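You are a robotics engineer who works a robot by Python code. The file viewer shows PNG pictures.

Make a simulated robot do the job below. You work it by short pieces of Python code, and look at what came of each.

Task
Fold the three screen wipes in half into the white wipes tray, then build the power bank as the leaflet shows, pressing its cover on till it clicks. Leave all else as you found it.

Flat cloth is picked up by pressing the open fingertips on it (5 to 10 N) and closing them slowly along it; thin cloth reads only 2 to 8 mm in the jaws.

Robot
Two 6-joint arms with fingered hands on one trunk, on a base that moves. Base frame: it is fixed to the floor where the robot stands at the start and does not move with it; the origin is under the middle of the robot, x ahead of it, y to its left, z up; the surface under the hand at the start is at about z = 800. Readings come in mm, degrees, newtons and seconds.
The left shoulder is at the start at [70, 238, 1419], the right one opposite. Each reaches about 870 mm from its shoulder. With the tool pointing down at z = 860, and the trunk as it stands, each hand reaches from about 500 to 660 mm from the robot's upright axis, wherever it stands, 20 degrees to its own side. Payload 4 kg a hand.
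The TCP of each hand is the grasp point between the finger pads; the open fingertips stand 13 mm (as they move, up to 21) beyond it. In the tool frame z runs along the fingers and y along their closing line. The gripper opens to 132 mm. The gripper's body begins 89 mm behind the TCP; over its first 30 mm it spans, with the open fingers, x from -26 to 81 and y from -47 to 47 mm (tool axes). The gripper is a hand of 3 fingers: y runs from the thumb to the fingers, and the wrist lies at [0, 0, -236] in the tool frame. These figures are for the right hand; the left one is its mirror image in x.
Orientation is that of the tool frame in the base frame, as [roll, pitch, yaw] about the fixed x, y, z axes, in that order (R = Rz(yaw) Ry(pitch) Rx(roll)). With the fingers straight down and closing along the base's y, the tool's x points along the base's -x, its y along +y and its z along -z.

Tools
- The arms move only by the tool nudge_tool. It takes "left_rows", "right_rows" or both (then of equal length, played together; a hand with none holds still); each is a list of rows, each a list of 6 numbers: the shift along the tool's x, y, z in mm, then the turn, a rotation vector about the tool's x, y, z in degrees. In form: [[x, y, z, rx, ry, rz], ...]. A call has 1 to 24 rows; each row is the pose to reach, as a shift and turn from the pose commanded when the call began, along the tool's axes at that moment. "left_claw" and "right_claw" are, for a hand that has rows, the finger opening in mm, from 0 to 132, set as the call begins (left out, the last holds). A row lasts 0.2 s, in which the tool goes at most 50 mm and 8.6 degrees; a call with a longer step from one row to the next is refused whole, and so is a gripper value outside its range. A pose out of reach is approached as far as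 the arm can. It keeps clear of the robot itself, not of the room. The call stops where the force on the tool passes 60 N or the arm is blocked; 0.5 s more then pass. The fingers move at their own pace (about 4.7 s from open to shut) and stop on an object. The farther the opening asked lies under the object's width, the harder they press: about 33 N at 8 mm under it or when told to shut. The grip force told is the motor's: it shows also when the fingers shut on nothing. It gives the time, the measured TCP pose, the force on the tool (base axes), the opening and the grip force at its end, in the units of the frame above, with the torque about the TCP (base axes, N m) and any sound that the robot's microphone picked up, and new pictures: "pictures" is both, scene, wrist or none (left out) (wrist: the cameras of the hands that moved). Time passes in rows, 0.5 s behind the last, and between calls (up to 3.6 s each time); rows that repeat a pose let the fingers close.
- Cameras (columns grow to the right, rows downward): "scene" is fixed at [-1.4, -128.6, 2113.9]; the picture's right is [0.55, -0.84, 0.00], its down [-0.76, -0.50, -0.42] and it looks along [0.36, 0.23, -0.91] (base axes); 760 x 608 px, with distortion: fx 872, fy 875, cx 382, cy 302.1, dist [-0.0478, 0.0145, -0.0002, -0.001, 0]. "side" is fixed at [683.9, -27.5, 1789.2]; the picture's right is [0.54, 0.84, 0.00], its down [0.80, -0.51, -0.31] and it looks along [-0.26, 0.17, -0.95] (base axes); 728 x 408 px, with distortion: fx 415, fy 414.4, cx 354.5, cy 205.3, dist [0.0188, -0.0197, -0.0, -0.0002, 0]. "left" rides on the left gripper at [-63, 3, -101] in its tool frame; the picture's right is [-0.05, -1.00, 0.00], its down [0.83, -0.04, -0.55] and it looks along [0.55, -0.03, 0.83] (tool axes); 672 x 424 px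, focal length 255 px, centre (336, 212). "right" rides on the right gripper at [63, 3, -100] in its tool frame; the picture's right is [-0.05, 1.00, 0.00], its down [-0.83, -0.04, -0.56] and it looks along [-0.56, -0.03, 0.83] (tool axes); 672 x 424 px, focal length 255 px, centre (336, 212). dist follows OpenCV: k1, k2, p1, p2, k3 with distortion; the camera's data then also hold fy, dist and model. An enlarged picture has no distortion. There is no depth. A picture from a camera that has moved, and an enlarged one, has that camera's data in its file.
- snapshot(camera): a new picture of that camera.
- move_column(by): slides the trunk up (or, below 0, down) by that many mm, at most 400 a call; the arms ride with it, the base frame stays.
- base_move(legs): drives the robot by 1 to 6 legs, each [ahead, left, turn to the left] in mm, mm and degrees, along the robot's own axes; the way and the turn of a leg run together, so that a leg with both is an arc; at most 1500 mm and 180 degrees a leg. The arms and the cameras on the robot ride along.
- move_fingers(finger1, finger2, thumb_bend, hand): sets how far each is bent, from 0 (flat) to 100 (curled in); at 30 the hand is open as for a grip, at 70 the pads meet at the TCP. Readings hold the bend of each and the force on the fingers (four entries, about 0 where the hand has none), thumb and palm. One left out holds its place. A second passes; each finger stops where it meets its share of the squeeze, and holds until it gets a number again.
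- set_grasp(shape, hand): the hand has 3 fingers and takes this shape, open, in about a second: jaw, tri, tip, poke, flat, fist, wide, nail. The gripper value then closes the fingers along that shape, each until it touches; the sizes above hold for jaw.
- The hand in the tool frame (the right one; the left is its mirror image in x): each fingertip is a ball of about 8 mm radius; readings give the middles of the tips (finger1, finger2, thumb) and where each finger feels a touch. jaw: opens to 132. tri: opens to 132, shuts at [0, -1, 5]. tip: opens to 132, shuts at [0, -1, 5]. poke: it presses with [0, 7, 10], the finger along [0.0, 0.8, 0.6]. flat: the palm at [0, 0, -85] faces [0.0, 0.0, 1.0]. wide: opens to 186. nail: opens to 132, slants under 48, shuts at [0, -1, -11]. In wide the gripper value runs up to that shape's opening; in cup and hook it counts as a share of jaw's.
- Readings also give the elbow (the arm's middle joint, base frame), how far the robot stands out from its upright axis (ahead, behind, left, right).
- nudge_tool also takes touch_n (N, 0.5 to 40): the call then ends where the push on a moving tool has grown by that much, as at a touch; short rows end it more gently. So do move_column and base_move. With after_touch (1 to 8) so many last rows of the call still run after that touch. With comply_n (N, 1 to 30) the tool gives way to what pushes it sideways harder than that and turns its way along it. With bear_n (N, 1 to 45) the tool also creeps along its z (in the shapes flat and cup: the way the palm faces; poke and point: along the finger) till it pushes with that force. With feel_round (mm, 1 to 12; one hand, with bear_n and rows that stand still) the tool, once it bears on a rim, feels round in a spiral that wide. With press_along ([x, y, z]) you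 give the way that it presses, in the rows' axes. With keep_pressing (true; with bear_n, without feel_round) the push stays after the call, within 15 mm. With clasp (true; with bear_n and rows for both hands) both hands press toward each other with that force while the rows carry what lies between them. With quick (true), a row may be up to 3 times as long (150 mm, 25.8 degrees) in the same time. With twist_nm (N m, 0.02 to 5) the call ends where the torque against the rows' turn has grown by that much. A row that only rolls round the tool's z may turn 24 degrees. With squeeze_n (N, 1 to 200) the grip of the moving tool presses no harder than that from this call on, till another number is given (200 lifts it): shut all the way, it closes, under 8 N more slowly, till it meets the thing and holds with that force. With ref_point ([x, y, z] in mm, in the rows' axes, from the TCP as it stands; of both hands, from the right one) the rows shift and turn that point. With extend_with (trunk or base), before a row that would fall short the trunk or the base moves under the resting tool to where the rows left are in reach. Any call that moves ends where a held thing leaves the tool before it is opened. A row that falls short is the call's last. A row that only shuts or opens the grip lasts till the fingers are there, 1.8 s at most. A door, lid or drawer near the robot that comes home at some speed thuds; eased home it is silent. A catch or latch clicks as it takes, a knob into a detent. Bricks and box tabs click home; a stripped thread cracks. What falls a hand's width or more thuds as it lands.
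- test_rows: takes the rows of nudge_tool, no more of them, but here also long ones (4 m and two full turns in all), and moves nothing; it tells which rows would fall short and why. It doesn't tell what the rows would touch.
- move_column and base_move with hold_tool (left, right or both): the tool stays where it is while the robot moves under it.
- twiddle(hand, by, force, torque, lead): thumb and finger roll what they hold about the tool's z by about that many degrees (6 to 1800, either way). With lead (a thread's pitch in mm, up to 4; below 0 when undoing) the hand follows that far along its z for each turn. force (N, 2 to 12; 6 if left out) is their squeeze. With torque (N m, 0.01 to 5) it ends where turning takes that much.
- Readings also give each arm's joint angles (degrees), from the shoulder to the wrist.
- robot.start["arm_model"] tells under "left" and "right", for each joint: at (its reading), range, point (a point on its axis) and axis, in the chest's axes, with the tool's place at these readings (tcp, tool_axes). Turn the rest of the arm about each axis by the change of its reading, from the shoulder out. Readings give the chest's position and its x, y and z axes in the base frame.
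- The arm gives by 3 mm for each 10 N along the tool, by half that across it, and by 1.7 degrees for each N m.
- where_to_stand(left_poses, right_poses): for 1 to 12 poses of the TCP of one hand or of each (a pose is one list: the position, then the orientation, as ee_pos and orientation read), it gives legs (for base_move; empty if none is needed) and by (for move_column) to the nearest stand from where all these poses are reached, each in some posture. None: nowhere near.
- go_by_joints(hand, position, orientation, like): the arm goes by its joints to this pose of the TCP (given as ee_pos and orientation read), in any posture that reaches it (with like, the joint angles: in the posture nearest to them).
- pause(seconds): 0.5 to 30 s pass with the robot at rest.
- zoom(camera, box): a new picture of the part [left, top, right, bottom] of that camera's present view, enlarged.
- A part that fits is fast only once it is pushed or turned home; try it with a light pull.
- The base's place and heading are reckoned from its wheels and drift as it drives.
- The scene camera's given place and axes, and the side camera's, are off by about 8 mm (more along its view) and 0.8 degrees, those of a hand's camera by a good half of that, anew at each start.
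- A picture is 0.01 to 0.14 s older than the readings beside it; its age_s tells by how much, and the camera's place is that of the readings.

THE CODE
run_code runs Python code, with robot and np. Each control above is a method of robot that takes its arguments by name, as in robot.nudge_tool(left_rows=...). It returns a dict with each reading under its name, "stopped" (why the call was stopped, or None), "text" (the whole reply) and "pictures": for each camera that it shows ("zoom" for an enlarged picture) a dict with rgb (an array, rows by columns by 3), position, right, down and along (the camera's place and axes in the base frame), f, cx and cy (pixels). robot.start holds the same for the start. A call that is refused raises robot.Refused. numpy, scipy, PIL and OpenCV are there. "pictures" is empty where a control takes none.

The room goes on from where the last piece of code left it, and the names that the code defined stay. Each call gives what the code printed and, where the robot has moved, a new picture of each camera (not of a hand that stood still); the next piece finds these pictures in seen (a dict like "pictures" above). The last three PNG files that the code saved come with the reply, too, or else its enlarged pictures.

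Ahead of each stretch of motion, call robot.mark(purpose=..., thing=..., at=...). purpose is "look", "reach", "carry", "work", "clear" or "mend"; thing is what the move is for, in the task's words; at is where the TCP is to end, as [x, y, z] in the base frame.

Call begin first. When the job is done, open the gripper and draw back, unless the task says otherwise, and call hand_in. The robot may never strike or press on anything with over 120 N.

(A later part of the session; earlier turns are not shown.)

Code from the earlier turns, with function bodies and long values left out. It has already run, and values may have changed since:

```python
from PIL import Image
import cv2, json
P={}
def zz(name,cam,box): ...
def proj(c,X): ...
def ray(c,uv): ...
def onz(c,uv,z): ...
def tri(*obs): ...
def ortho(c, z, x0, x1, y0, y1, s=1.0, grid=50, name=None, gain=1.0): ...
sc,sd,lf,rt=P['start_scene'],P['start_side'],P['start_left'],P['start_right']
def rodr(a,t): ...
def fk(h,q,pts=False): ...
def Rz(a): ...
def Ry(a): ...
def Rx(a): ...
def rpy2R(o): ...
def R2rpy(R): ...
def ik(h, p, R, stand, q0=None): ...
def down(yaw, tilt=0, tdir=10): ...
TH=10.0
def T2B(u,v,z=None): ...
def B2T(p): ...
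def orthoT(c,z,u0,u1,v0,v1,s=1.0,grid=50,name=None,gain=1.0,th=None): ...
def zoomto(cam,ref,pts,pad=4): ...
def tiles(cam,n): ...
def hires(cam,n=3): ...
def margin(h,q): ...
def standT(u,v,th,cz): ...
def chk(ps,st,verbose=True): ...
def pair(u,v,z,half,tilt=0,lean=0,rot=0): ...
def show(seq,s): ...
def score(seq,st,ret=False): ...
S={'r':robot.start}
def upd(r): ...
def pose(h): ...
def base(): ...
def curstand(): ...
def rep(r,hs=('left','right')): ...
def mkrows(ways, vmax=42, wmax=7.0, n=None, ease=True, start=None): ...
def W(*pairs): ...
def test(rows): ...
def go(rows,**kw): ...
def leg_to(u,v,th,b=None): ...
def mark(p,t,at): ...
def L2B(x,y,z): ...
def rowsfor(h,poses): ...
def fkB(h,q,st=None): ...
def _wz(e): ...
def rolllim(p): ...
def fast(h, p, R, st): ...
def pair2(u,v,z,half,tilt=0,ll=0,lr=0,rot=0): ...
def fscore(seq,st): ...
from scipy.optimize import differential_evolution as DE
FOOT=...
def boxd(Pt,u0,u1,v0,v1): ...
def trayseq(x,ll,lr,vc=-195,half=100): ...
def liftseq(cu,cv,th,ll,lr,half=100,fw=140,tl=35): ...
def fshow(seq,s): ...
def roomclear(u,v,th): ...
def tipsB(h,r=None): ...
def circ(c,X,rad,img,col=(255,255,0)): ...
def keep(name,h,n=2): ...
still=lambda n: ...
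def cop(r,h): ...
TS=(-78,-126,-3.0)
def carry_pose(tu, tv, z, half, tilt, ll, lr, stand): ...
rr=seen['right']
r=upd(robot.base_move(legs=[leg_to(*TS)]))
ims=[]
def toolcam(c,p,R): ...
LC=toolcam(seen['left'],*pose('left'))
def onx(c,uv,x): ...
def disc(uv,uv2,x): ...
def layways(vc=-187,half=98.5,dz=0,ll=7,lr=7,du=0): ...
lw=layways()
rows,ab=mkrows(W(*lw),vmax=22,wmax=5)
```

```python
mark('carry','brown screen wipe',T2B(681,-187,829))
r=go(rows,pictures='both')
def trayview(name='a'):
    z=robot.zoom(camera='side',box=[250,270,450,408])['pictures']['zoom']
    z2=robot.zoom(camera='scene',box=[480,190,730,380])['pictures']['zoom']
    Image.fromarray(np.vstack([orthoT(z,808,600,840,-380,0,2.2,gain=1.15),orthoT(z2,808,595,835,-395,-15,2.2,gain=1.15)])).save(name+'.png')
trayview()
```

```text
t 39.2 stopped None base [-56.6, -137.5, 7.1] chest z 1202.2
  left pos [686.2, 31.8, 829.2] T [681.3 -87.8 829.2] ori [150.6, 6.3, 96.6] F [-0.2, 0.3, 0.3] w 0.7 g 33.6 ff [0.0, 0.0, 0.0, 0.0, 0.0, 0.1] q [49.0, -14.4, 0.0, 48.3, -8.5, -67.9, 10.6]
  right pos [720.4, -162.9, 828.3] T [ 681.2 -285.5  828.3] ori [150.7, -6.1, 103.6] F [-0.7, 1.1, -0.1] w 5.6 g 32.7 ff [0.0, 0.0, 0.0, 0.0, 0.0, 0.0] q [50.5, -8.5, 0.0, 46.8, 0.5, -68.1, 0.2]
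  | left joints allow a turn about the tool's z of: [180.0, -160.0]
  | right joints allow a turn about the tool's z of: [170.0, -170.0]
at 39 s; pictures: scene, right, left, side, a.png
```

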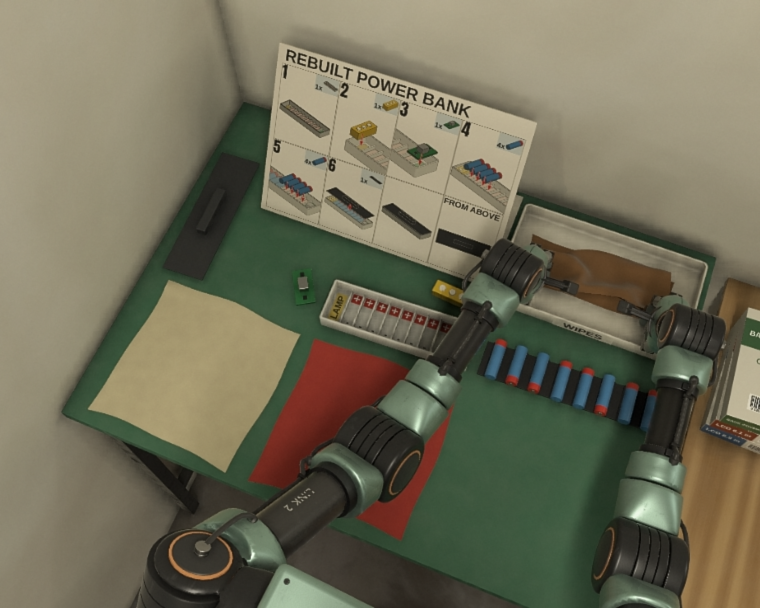

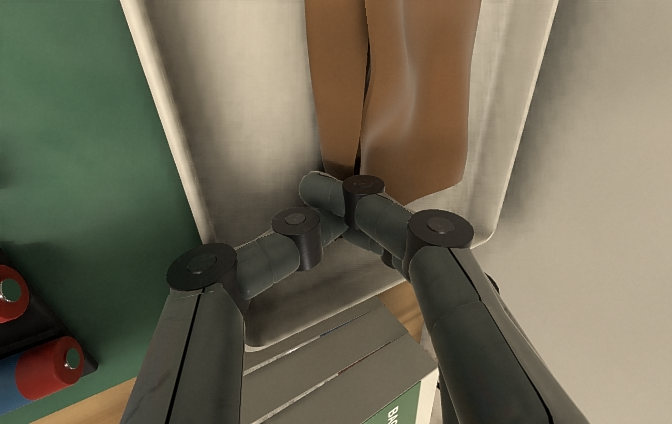

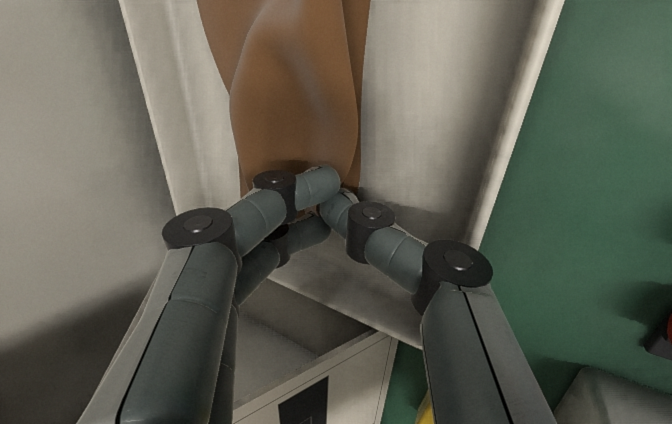

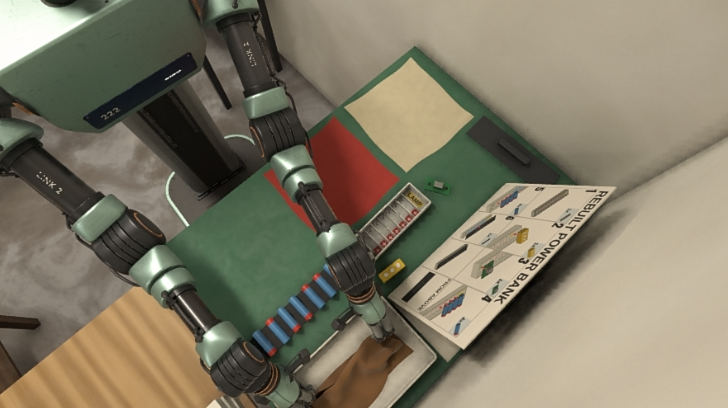

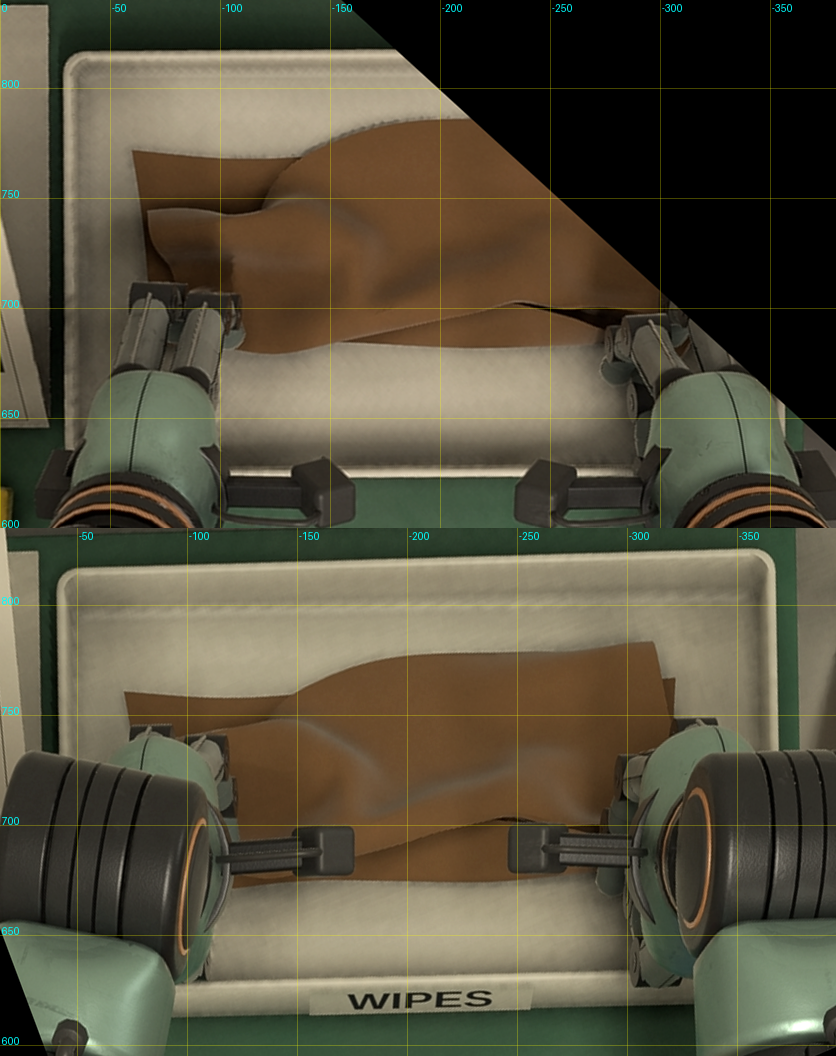

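```python
z=robot.zoom(camera='side',box=[335,310,445,390])['pictures']['zoom']; Image.fromarray(np.clip(z['rgb']*1.5,0,255).astype(np.uint8)).save('a.png')
z=robot.zoom(camera='left',box=[150,0,420,220])['pictures']['zoom']; Image.fromarray(np.clip(z['rgb']*1.5,0,255).astype(np.uint8)).save('b.png')
z=robot.zoom(camera='scene',box=[515,215,645,320])['pictures']['zoom']; Image.fromarray(np.clip(z['rgb']*1.5,0,255).astype(np.uint8)).save('c.png')
```

```text
at 39 s; pictures: a.png, b.png, c.png
```

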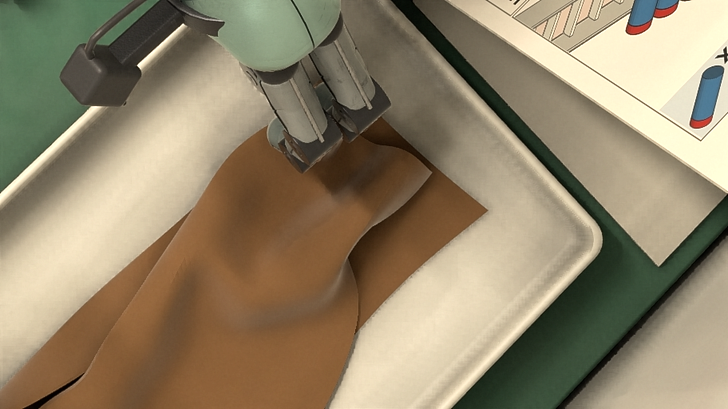

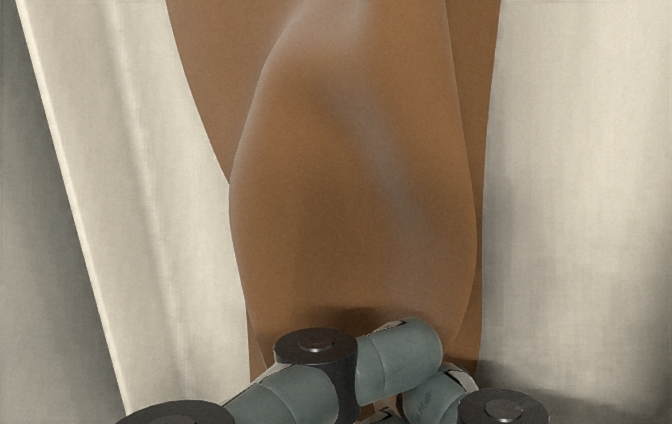

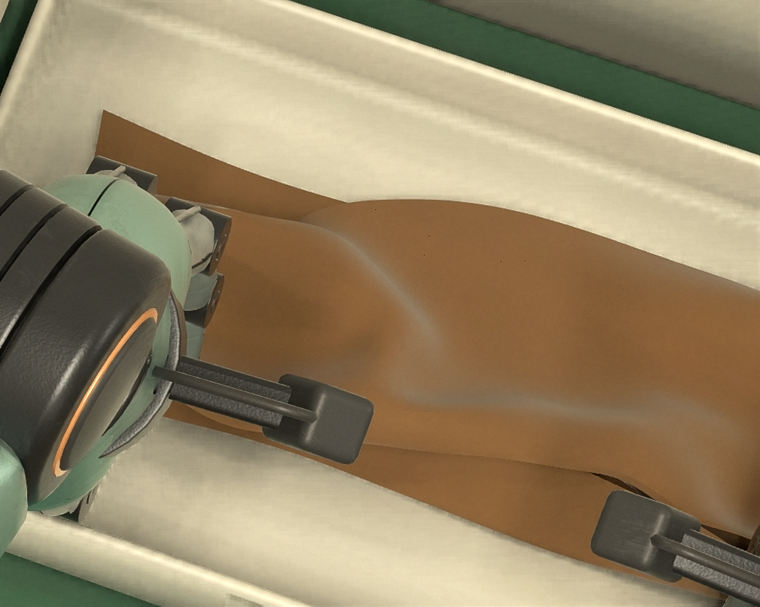

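```python
RS=(-281,-64,14.0)
def release(next_pair,thing,vc=-187,half=98.5,u0=681,z0=829,op=40,ll=7,lr=7):
    mark('clear',thing,(next_pair['left'][0]+next_pair['right'][0])/2)
    r1,ab=mkrows(W(pair2(u0-9,vc,z0+9,half,26,ll,lr)),n=6,ease=False)
    st={h:ab[h][-1] for h in ab}
    r2,ab2=mkrows(W(pair2(u0-16,vc,z0+50,half,26,ll,lr),next_pair),vmax=36,wmax=6,start=st)
    rows={h:rowsfor(h,ab[h]+ab2[h]) for h in ab}
    t=test(rows); print(len(rows['left']))
    if 'every row' in t['text']: return go(rows,left_claw=op,right_claw=op)
npair=carry_pose(331,83,866,100,4,6,6,RS)
for ps in [npair]: print([np.array(fast(h,p,R,curstand())) for h,(p,R) in ps.items()],[B2T(p) for p,R in ps.values()])
r=release(npair,'brown screen wipe')
trayview()
```

```text
[array([ 52.9, -12.9,  53. , 103.2,   5.4]), array([ 39.7, -15.7,  76.4, 110.9,  -0.6])] [array([577.8, -67.2, 866. ]), array([ 519.6, -258.5,  866. ])]
test: right hand would fall short: row 14 (row 14: the arm would meet the robot's body; short by 7.0 mm and 1.0 degrees; the last pose is in reach with the trunk moved by 150.0 mm; with extend_with the robot looks for a place from which the rows are in reach)
left fingertips at the last pose, as now bent (base frame): [[586.0, 21.0, 864.0], [592.0, 44.0, 864.0], [580.0, 34.0, 864.0]]
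right fingertips at the last pose, as now bent (base frame): [[549.0, -151.0, 867.0], [563.0, -176.0, 864.0], [553.0, -164.0, 868.0]]
14
at 39 s; pictures: scene, side, a.png
```

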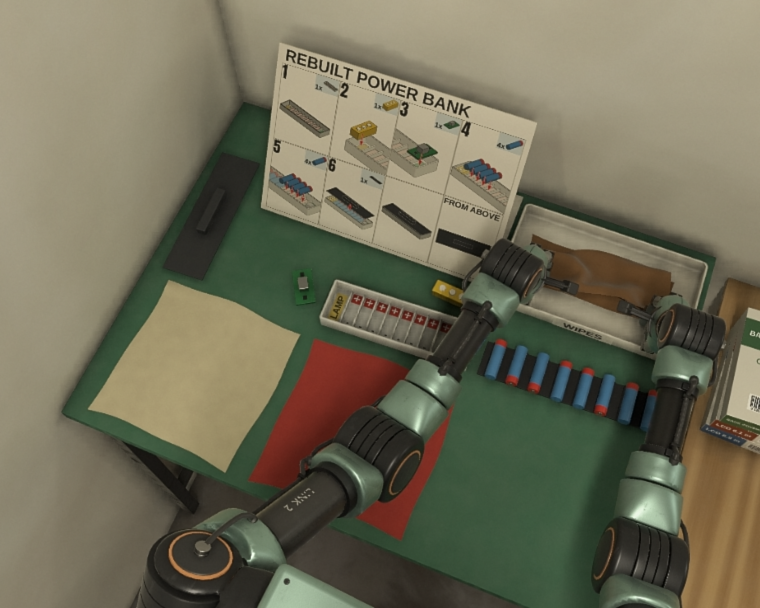

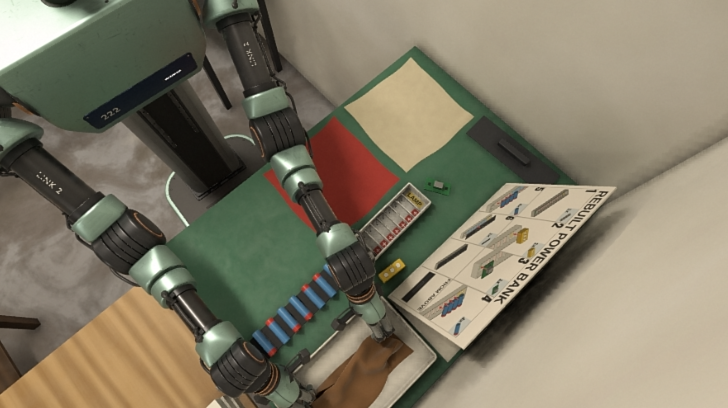

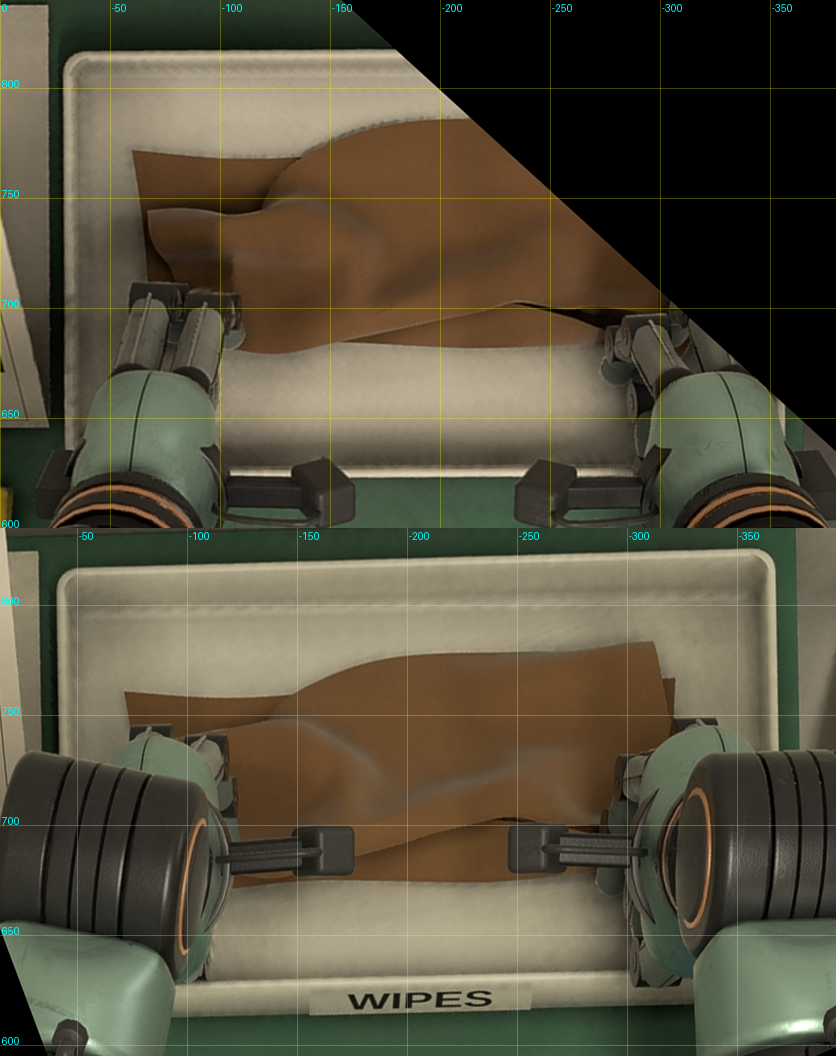

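```python
RS=(-282,-64,12.8)
npair=carry_pose(331,83,866,100,3,6,9,RS)
for ps in [npair]: print([np.array(fast(h,p,R,curstand())) for h,(p,R) in ps.items()],[B2T(p) for p,R in ps.values()])
fshow([pair2(331,83,815,100,0.7,4,5)],(*RS,1202))
r=release(npair,'brown screen wipe')
trayview()
```

```text
[array([ 53.1, -11.5,  53.1, 104.2,   4.9]), array([ 40.5, -15.3,  74.8, 110.2,   0.1])] [array([577.4, -53.7, 866. ]), array([ 523.2, -246.2,  866. ])]
    [('l', array([ 54. , -11.7,  42.1,  96.3,   2.9])), ('r', array([ 40.6, -15.4,  65.3, 104.3,  -0.1]))]
test: every row is in reach
left fingertips at the last pose, as now bent (base frame): [[584.0, 34.0, 864.0], [589.0, 58.0, 864.0], [577.0, 47.0, 864.0]]
right fingertips at the last pose, as now bent (base frame): [[550.0, -138.0, 868.0], [565.0, -163.0, 863.0], [555.0, -151.0, 868.0]]
14
t 42.5 stopped None base [-56.6, -137.5, 7.1] chest z 1202.2
  left pos [578.0, 46.6, 865.8] T [577.3 -54.5 865.8] ori [177.3, 5.9, 83.8] F [-0.1, 0.0, 0.3] w 40.3 g 0.0 ff [0.0, 0.0, 0.0, 0.0, 0.0, 0.0] q [51.6, -11.8, 0.0, 56.5, -1.4, -106.2, -4.4]
  right pos [557.5, -150.5, 867.0] T [ 522.9 -245.   867. ] ori [177.0, -9.1, 84.7] F [-0.2, 0.9, -0.1] w 39.6 g 0.1 ff [0.0, 0.0, 0.0, 0.0, 0.1, 0.0] q [39.3, -16.1, 0.0, 77.6, -5.6, -111.5, 20.0]
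  | left joints allow a turn about the tool's z of: [160.0, -170.0]
  | right joints allow a turn about the tool's z of: [150.0, -190.0]
at 42 s; pictures: scene, right, left, side, a.png
```

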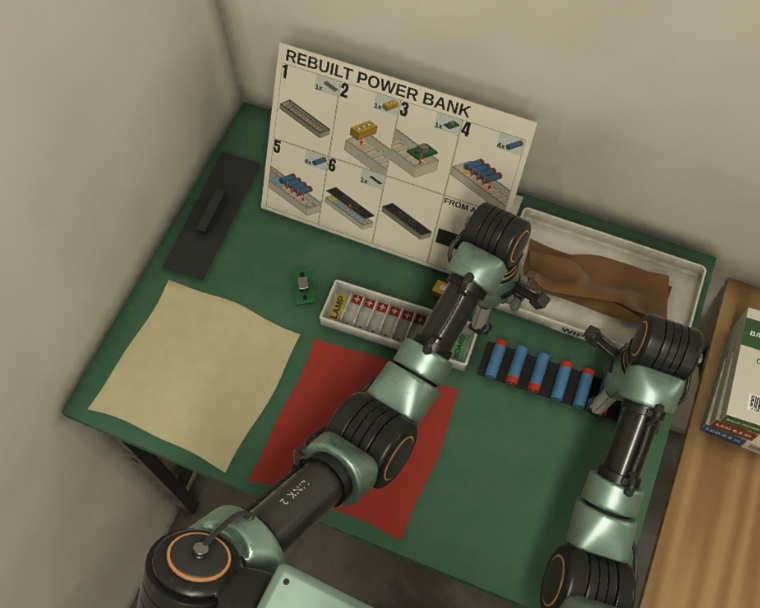

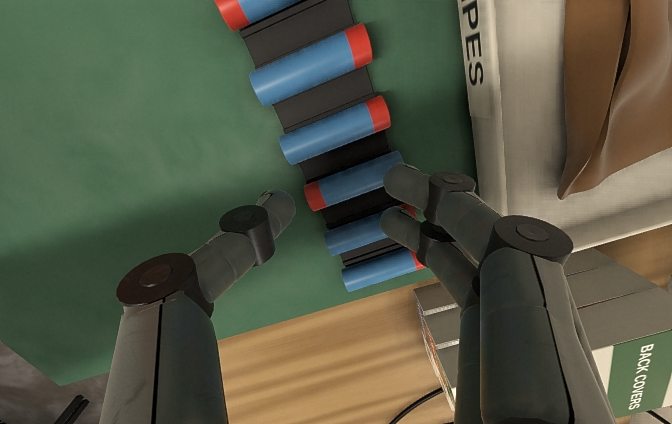

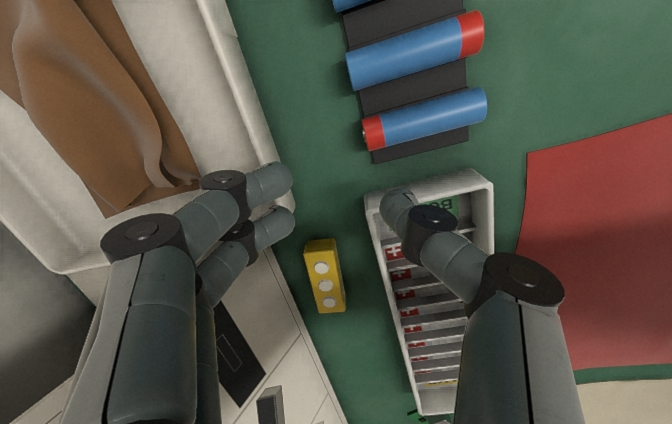

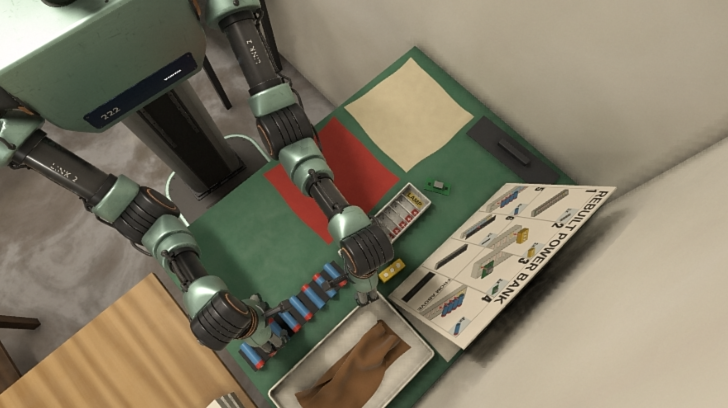

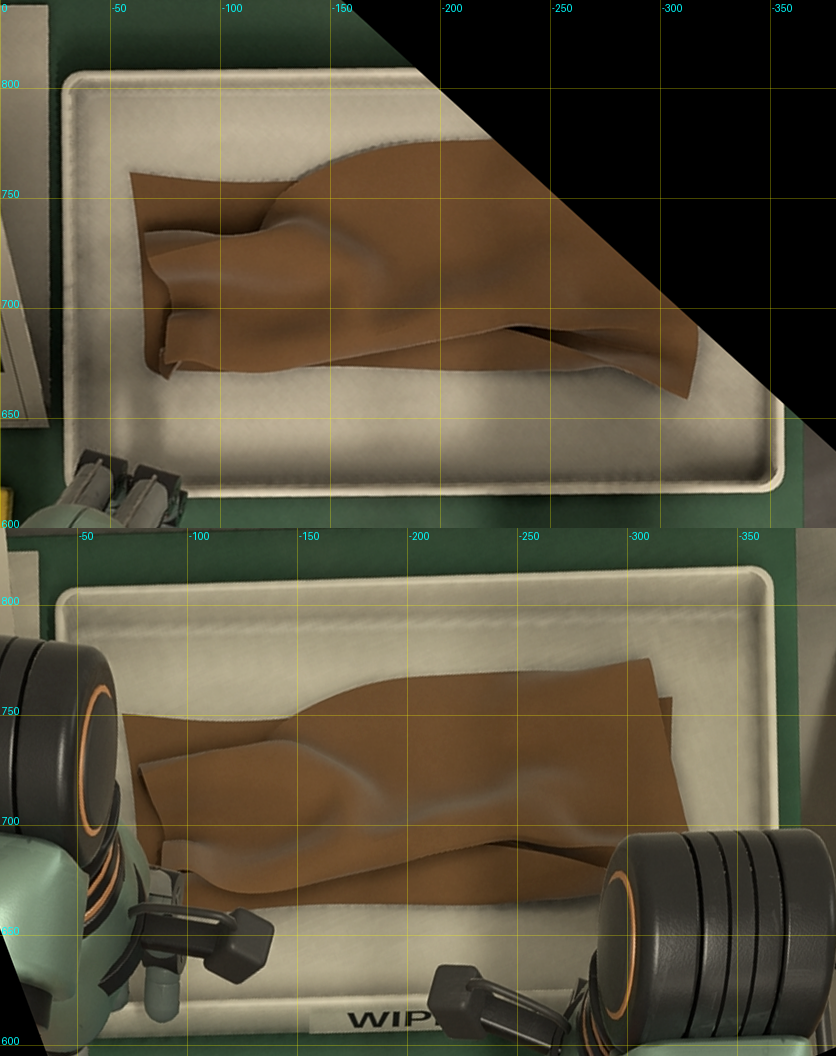

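```python
keep('C1_left','left',3); keep('C1_right','right',3)
for n,cam,box in [('a','side',[330,305,430,385]),('b','left',[0,20,240,240]),('c','scene',[515,220,625,310])]:
    z=robot.zoom(camera=cam,box=box)['pictures']['zoom']; P['z'+n]=z; Image.fromarray(np.clip(z['rgb']*1.5,0,255).astype(np.uint8)).save(n+'.png')
```

```text
at 42 s; pictures: a.png, b.png, c.png
```

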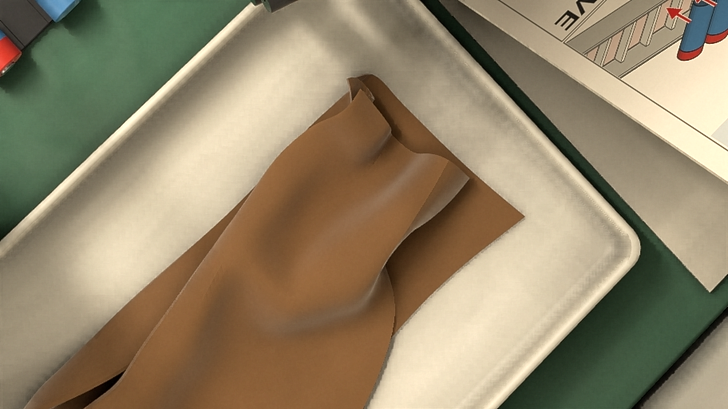

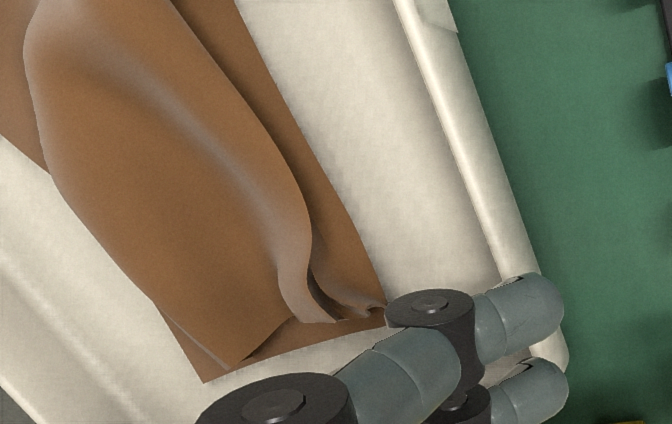

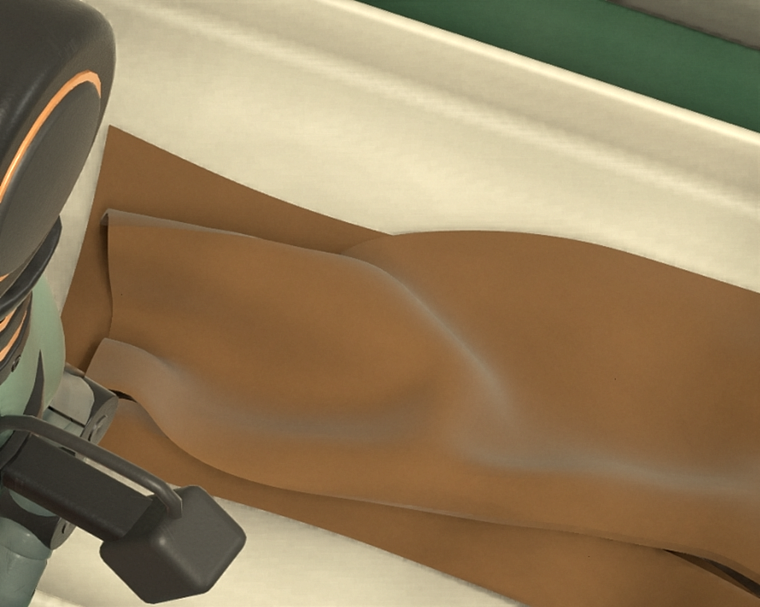

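```python
def pair3(L,Rr,z,tilt=0,ll=0,lr=0,yl=0,yr=0):
    return {'left':(T2B(L[0],L[1],z),Rz(TH+yl)@Ry(-tilt)@Rx(-ll)@down(0)),'right':(T2B(Rr[0],Rr[1],z),Rz(TH+yr)@Ry(-tilt)@Rx(lr)@down(0))}
def roomclear(u,v,th):
    Pt=FOOT@Rz(th)[:2,:2].T+[u,v]
    sh=(np.array([[130,305],[10,305]])@Rz(th)[:2,:2].T+[u,v])[:,1].max()
    return min(boxd(Pt,205,850,-450,-295),boxd(Pt,185,850,465,530),boxd(Pt,-1300,-540,105,470),530-sh)
for cz in [1202,1150]:
  for name,seq in [('pick',[pair3((730,-100),(745,-285),z,0,4,4) for z in (818,850)]),
                 ('release',[pair2(760,-198,826,98,15,6,6),pair2(742,-198,868,98,12,6,6)]),
                 ('release t8',[pair2(755,-198,826,98,8,6,6),pair2(740,-198,868,98,8,6,6)])]:
    def f(x): return -min(fscore(seq,standT(*x[:3],cz)),(roomclear(*x[:3])-30)/5+2)
    s=DE(f,[(0,170),(-100,60),(-25,0)],seed=1,maxiter=30,popsize=10,polish=False,tol=1e-3)
    print(cz,name,s.x,round(-s.fun,1),round(roomclear(*s.x[:3]))); fshow(seq,(*s.x,cz))
# leaflet corner from the left hand camera at two stands
print(B2T(tri((P['T1_left'],(2*14,2*371)),(sd,(464,350)))[0]),B2T(tri((P['T1_left'],(2*14,2*371)),(sc,(536,122)))[0]))
```

```text
1202 pick [142.3 -22.2 -19.3] -0.3 19
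    [('l', array([ 34.9, -14. ,  76.2, 110. ,  -0.3])), ('r', array([ 63.4, -16.1,  23.9,  88.7,  -0.3]))]
    [('l', array([ 36.9, -14.4,  78.8, 114.6,  -0.3])), ('r', array([ 62.2, -16.6,  32. ,  95.6,   0.8]))]
1202 release [ 63.3 -38.3 -10.6] 0.3 21
    [('l', array([ 49.7, -16.7,  49.1,  83.8,   1.3])), ('r', array([61.7, -7.2, 28.7, 76.3,  0.3]))]
    [('l', array([ 50. , -17.8,  56.5,  94.4,   0.3])), ('r', array([59.3, -7.5, 41.5, 89.6,  2.8]))]
1202 release t8 [142.6 -11.1 -23.2] 0.5 22
    [('l', array([ 31.7, -10.4,  83.4, 105.6,   2.4])), ('r', array([ 60.4, -17.3,  30.2,  84.8,   0.5]))]
    [('l', array([ 32.5, -12.4,  90. , 112.9,   0.5])), ('r', array([ 55.2, -18.3,  47.2,  96.9,   0.8]))]
1150 pick [ 75.6 -50.2  -5.3] 0.4 22
    [('l', array([ 64.8, -20.3,  29.7,  94.4,   0.4])), ('r', array([66.4, -4.6, 29.3, 96. ,  0.4]))]
    [('l', array([ 65.7, -20.6,  33.7,  99.3,   0.4])), ('r', array([ 67.3,  -4.7,  33.5, 101. ,   1.1]))]
1150 release [ 99.8 -13.2 -19.3] 1.5 28
    [('l', array([ 40.3, -13.6,  76.8, 101.5,   1.7])), ('r', array([ 62.3, -14.2,  35.8,  84.9,   1.5]))]
    [('l', array([ 43.2, -14.5,  80.5, 110.7,   1.6])), ('r', array([ 62.3, -14.6,  44. ,  96. ,   3.4]))]
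1150 release t8 [104.6 -22.  -16.5] 0.8 24
    [('l', array([ 45.2, -14.4,  68.9, 105.1,   2.3])), ('r', array([ 65. , -12. ,  32. ,  90.4,   0.8]))]
    [('l', array([ 45.9, -16.1,  75.4, 112.3,   0.8])), ('r', array([ 61.6, -12.5,  46.4, 101.3,   4.1]))]
[ 795.7  -18.6 1068.9] [ 784.   -25.  1067.9]
at 42 s; pictures: none, as the robot has not moved
```

```python
za,zb,zc=P['za'],P['zb'],P['zc']
ref=onz(zb,(203,383),804); print('bottom corner',B2T(ref),B2T(onz(za,(524,215),804)),B2T(onz(zc,(109,125),804)))
def shifted(c,d): e=dict(c); e['position']=np.array(c['position'])+d; return e
za2=shifted(za,ref-onz(za,(524,215),804)); zc2=shifted(zc,ref-onz(zc,(109,125),804))
for n,a,b,c in [('crease end',(468,179),(228,371),(103,213)),('lobe crest',(391,130),(300,322),(103,339)),('lobe tip',(361,90),(336,322),(85,375)),('low lobe',(348,78),(386,306),None),('low lobe2',(372,96),(367,316),None),('hump',(375,290),(45,20),(385,268))]:
    ob=[(za2,a),(zb,b)]+([(zc2,c)] if c else [])
    X,e=tri(*ob); print(n,B2T(X),np.array(e), 'side+scene',B2T(tri((za2,a),(zc2,c))[0]) if c else '')
for cam,box,n in [('side',[362,312,412,352],'a'),('left',[60,140,170,225],'b'),('scene',[518,232,578,280],'c')]:
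    z=robot.zoom(camera=cam,box=box)['pictures']['zoom']; Image.fromarray(np.clip((z['rgb']/255.)**0.8*1.6*255,0,255).astype(np.uint8)).save(n+'.png')
```

```text
bottom corner [769.3 -50.4 804. ] [761.8 -58.4 804. ] [752.7 -70.5 804. ]
crease end [740.1 -57.9 815.6] [1.5 1.5 2. ] side+scene [741.7 -58.  808.8]
lobe crest [703.9 -69.3 815.4] [0.3 0.6 0.4] side+scene [703.8 -69.5 816.2]
lobe tip [683.4 -68.7 827.4] [0.8 2.1 2.8] side+scene [682.6 -69.1 834.8]
low lobe [674.9 -67.  808.3] [0.9 0.9] side+scene 
low lobe2 [687.7 -63.8 803.1] [1.1 1.1] side+scene 
hump [ 738.6 -137.4  820.9] [18.9 31.1 12.6] side+scene [ 745.8 -123.9  824.9]
at 42 s; pictures: a.png, b.png, c.png
```

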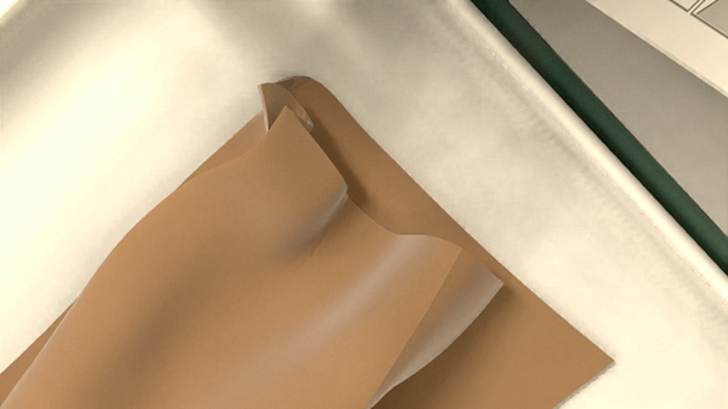

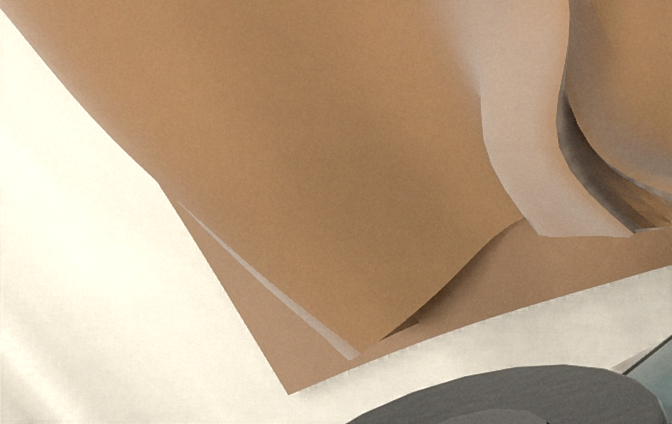

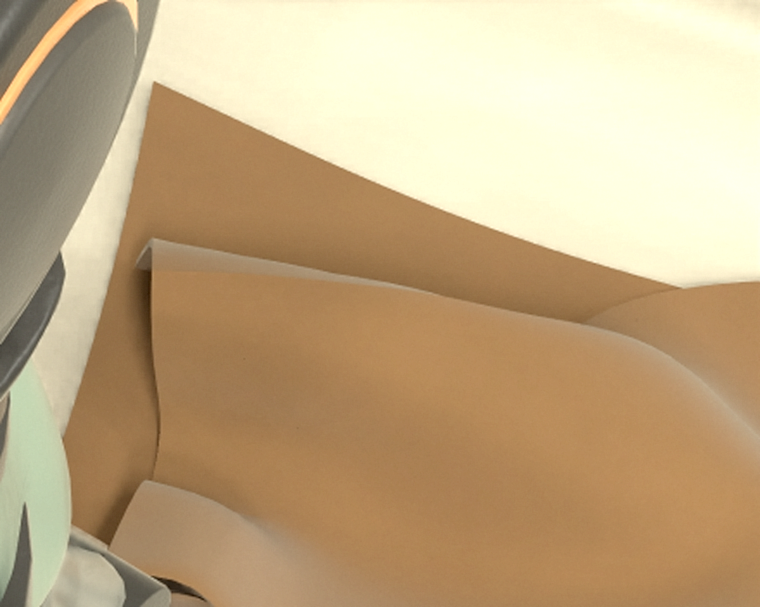

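```python
def bytip(u,v,z,tilt,lean=7,tip=(0,-29,4),h='left',yaw=0):
    R=Rz(TH+yaw)@Ry(-tilt)@Rx(-lean if h=='left' else lean)@down(0)
    return (T2B(u,v,z)-R@np.array(tip,float),R)
print(S['r']['left_fingertips'])
ways=[bytip(690,-84,868,36),bytip(731,-84,846,42),bytip(722,-84,827,42),bytip(706,-84,818,40)]
print([np.array(fast('left',p,R,curstand())) for p,R in ways])
rows,ab=mkrows({'left':ways},vmax=30,wmax=7); print(len(rows['left'])); t=test(rows)
if 'every row' in t['text']:
    mark('mend','brown screen wipe',ways[-1][0]); r=go(rows)
def cornerview():
    ims=[]
    for cam,box in [('side',[335,305,435,380]),('scene',[510,215,610,295])]:
        z=robot.zoom(camera=cam,box=box)['pictures']['zoom']; ims.append(cv2.resize(np.clip((z['rgb']/255.)**0.8*1.3*255,0,255).astype(np.uint8),None,fx=450/z['rgb'].shape[0],fy=450/z['rgb'].shape[0]))
    Image.fromarray(np.hstack([i[:450] for i in ims])).save('a.png')
cornerview()
```

```text
[[-12.7, 27.5, 5.1], [12.6, 28.2, 5.4], [0.7, -29.6, 4.0]]
[array([ 54. , -14. ,  46.5,  64.8,   4.1]), array([ 62.7, -12.4,  24. ,  45.1,  -0.3]), array([ 58.6, -12.7,  28.4,  45.4,   0.3]), array([ 54.4, -13.1,  35.3,  50.1,   1.4])]
10
test: every row is in reach
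left fingertips at the last pose, as now bent (base frame): [[755.0, 37.0, 856.0], [752.0, 60.0, 854.0], [710.0, 41.0, 819.0]]
t 45.1 stopped None base [-56.6, -137.5, 7.1] chest z 1202.1
  left pos [729.0, 44.7, 840.3] T [725.7 -82.6 840.3] ori [139.6, 5.1, 95.7] F [-0.4, 0.1, 0.3] w 40.3 g 0.0 ff [0.0, 0.0, 0.0, 0.0, 0.0, 0.0] q [51.0, -13.4, 0.0, 42.3, -10.5, -53.2, 11.1]
  | left joints allow a turn about the tool's z of: [180.0, -160.0]
at 45 s; pictures: scene, left, side, a.png
```

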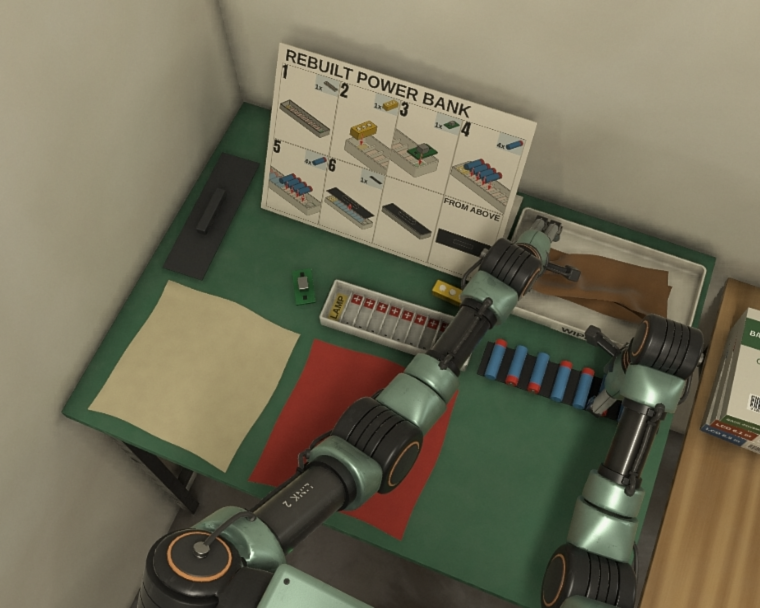

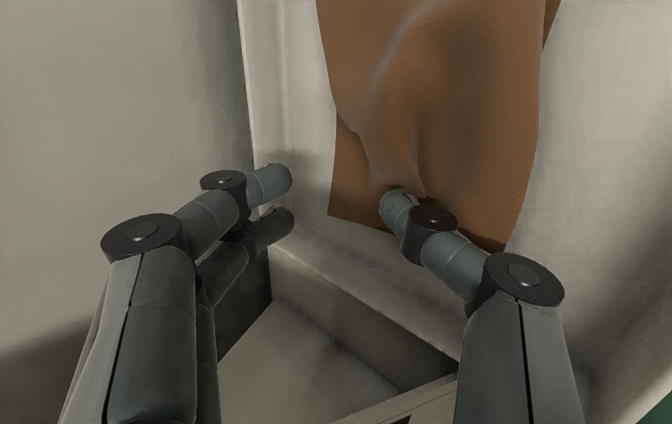

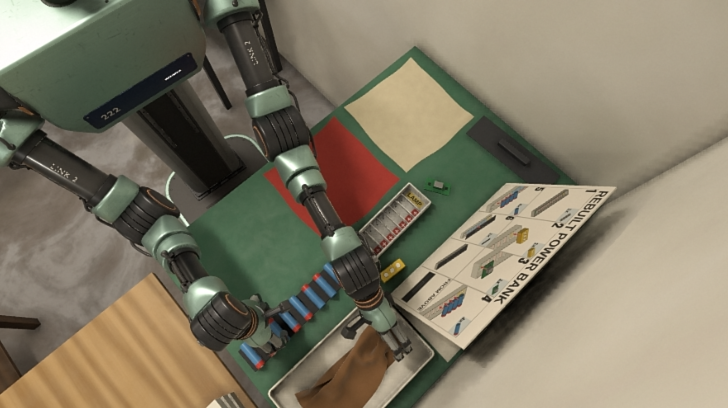

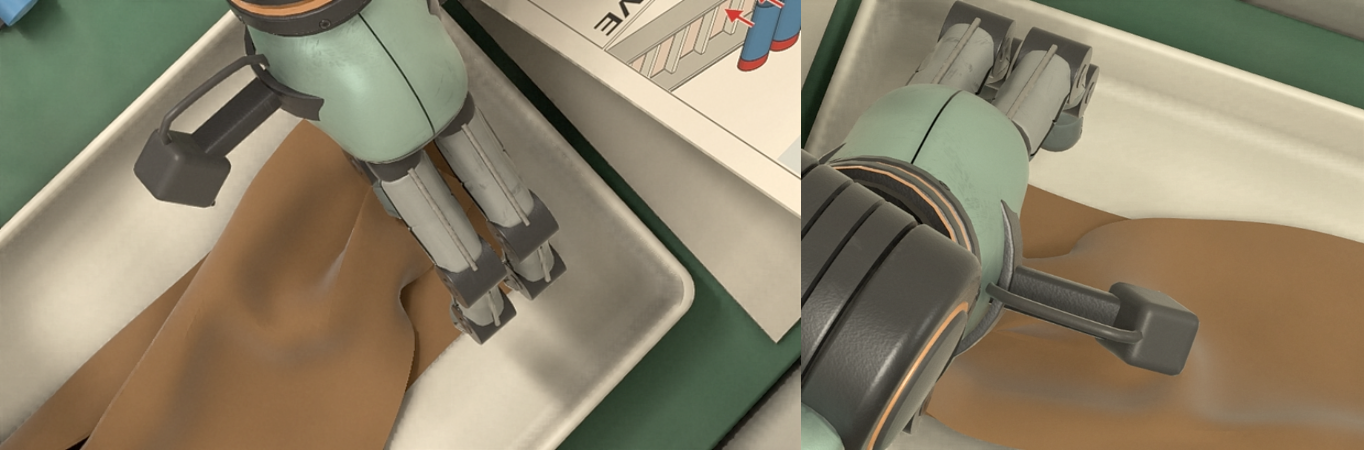

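```python
z=robot.zoom(camera='left',box=[300,90,480,260])['pictures']['zoom']; Image.fromarray(np.clip((z['rgb']/255.)**0.8*1.7*255,0,255).astype(np.uint8)).save('a.png')
c=keep('C2_left','left',3); _=orthoT(c,807,620,820,-200,-20,4,grid=20,name='b',gain=1.8)
```

```text
at 45 s; pictures: a.png, b.png
```

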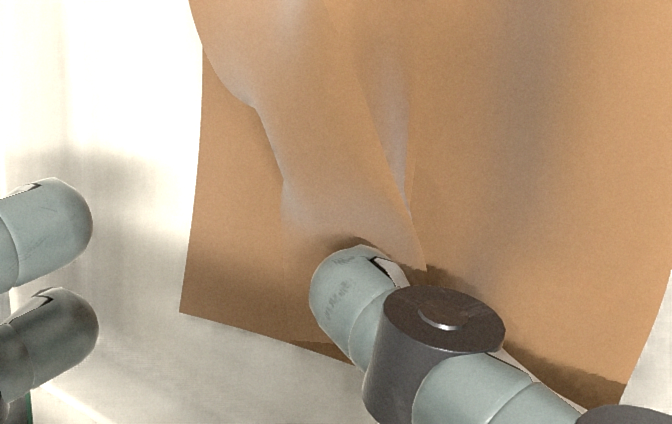

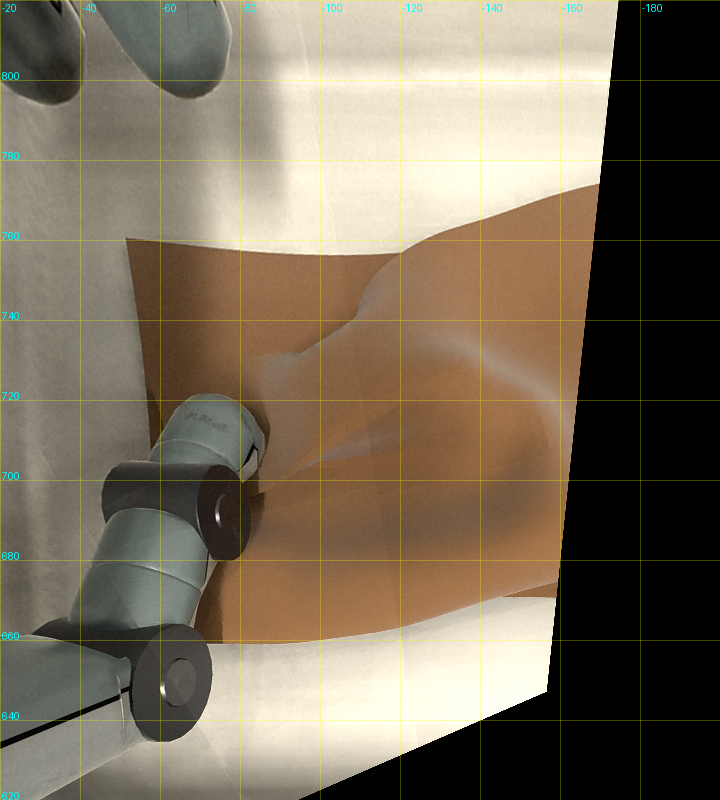

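```python
ways=[bytip(739,-83,817,46)]
print([np.array(fast('left',p,R,curstand())) for p,R in ways])
rows,ab=mkrows({'left':ways},n=5); t=test(rows)
if 'every row' in t['text']:
    mark('mend','brown screen wipe',ways[-1][0]); r=go(rows)
c=keep('C3_left','left',3); _=orthoT(c,807,620,820,-200,-20,4,grid=20,name='b',gain=1.8)
cornerview()
```

```text
[array([ 65.7, -12.1,  11. ,  31.3,  -1.2])]
test: every row is in reach
left fingertips at the last pose, as now bent (base frame): [[783.0, 42.0, 858.0], [781.0, 65.0, 856.0], [742.0, 46.0, 817.0]]
t 47.2 stopped None base [-56.6, -137.5, 7.1] chest z 1202.2
  left pos [758.9, 50.4, 840.2] T [756.1 -82.1 840.2] ori [133.8, 5.2, 94.7] F [-0.4, 0.1, 0.4] w 39.9 g 0.0 ff [0.0, 0.1, 0.1, 0.1, 0.1, 0.1] q [57.1, -12.2, 0.0, 28.2, -10.6, -39.5, 12.5]
  | left joints allow a turn about the tool's z of: [180.0, -160.0]
at 47 s; pictures: scene, left, side, b.png, a.png
```

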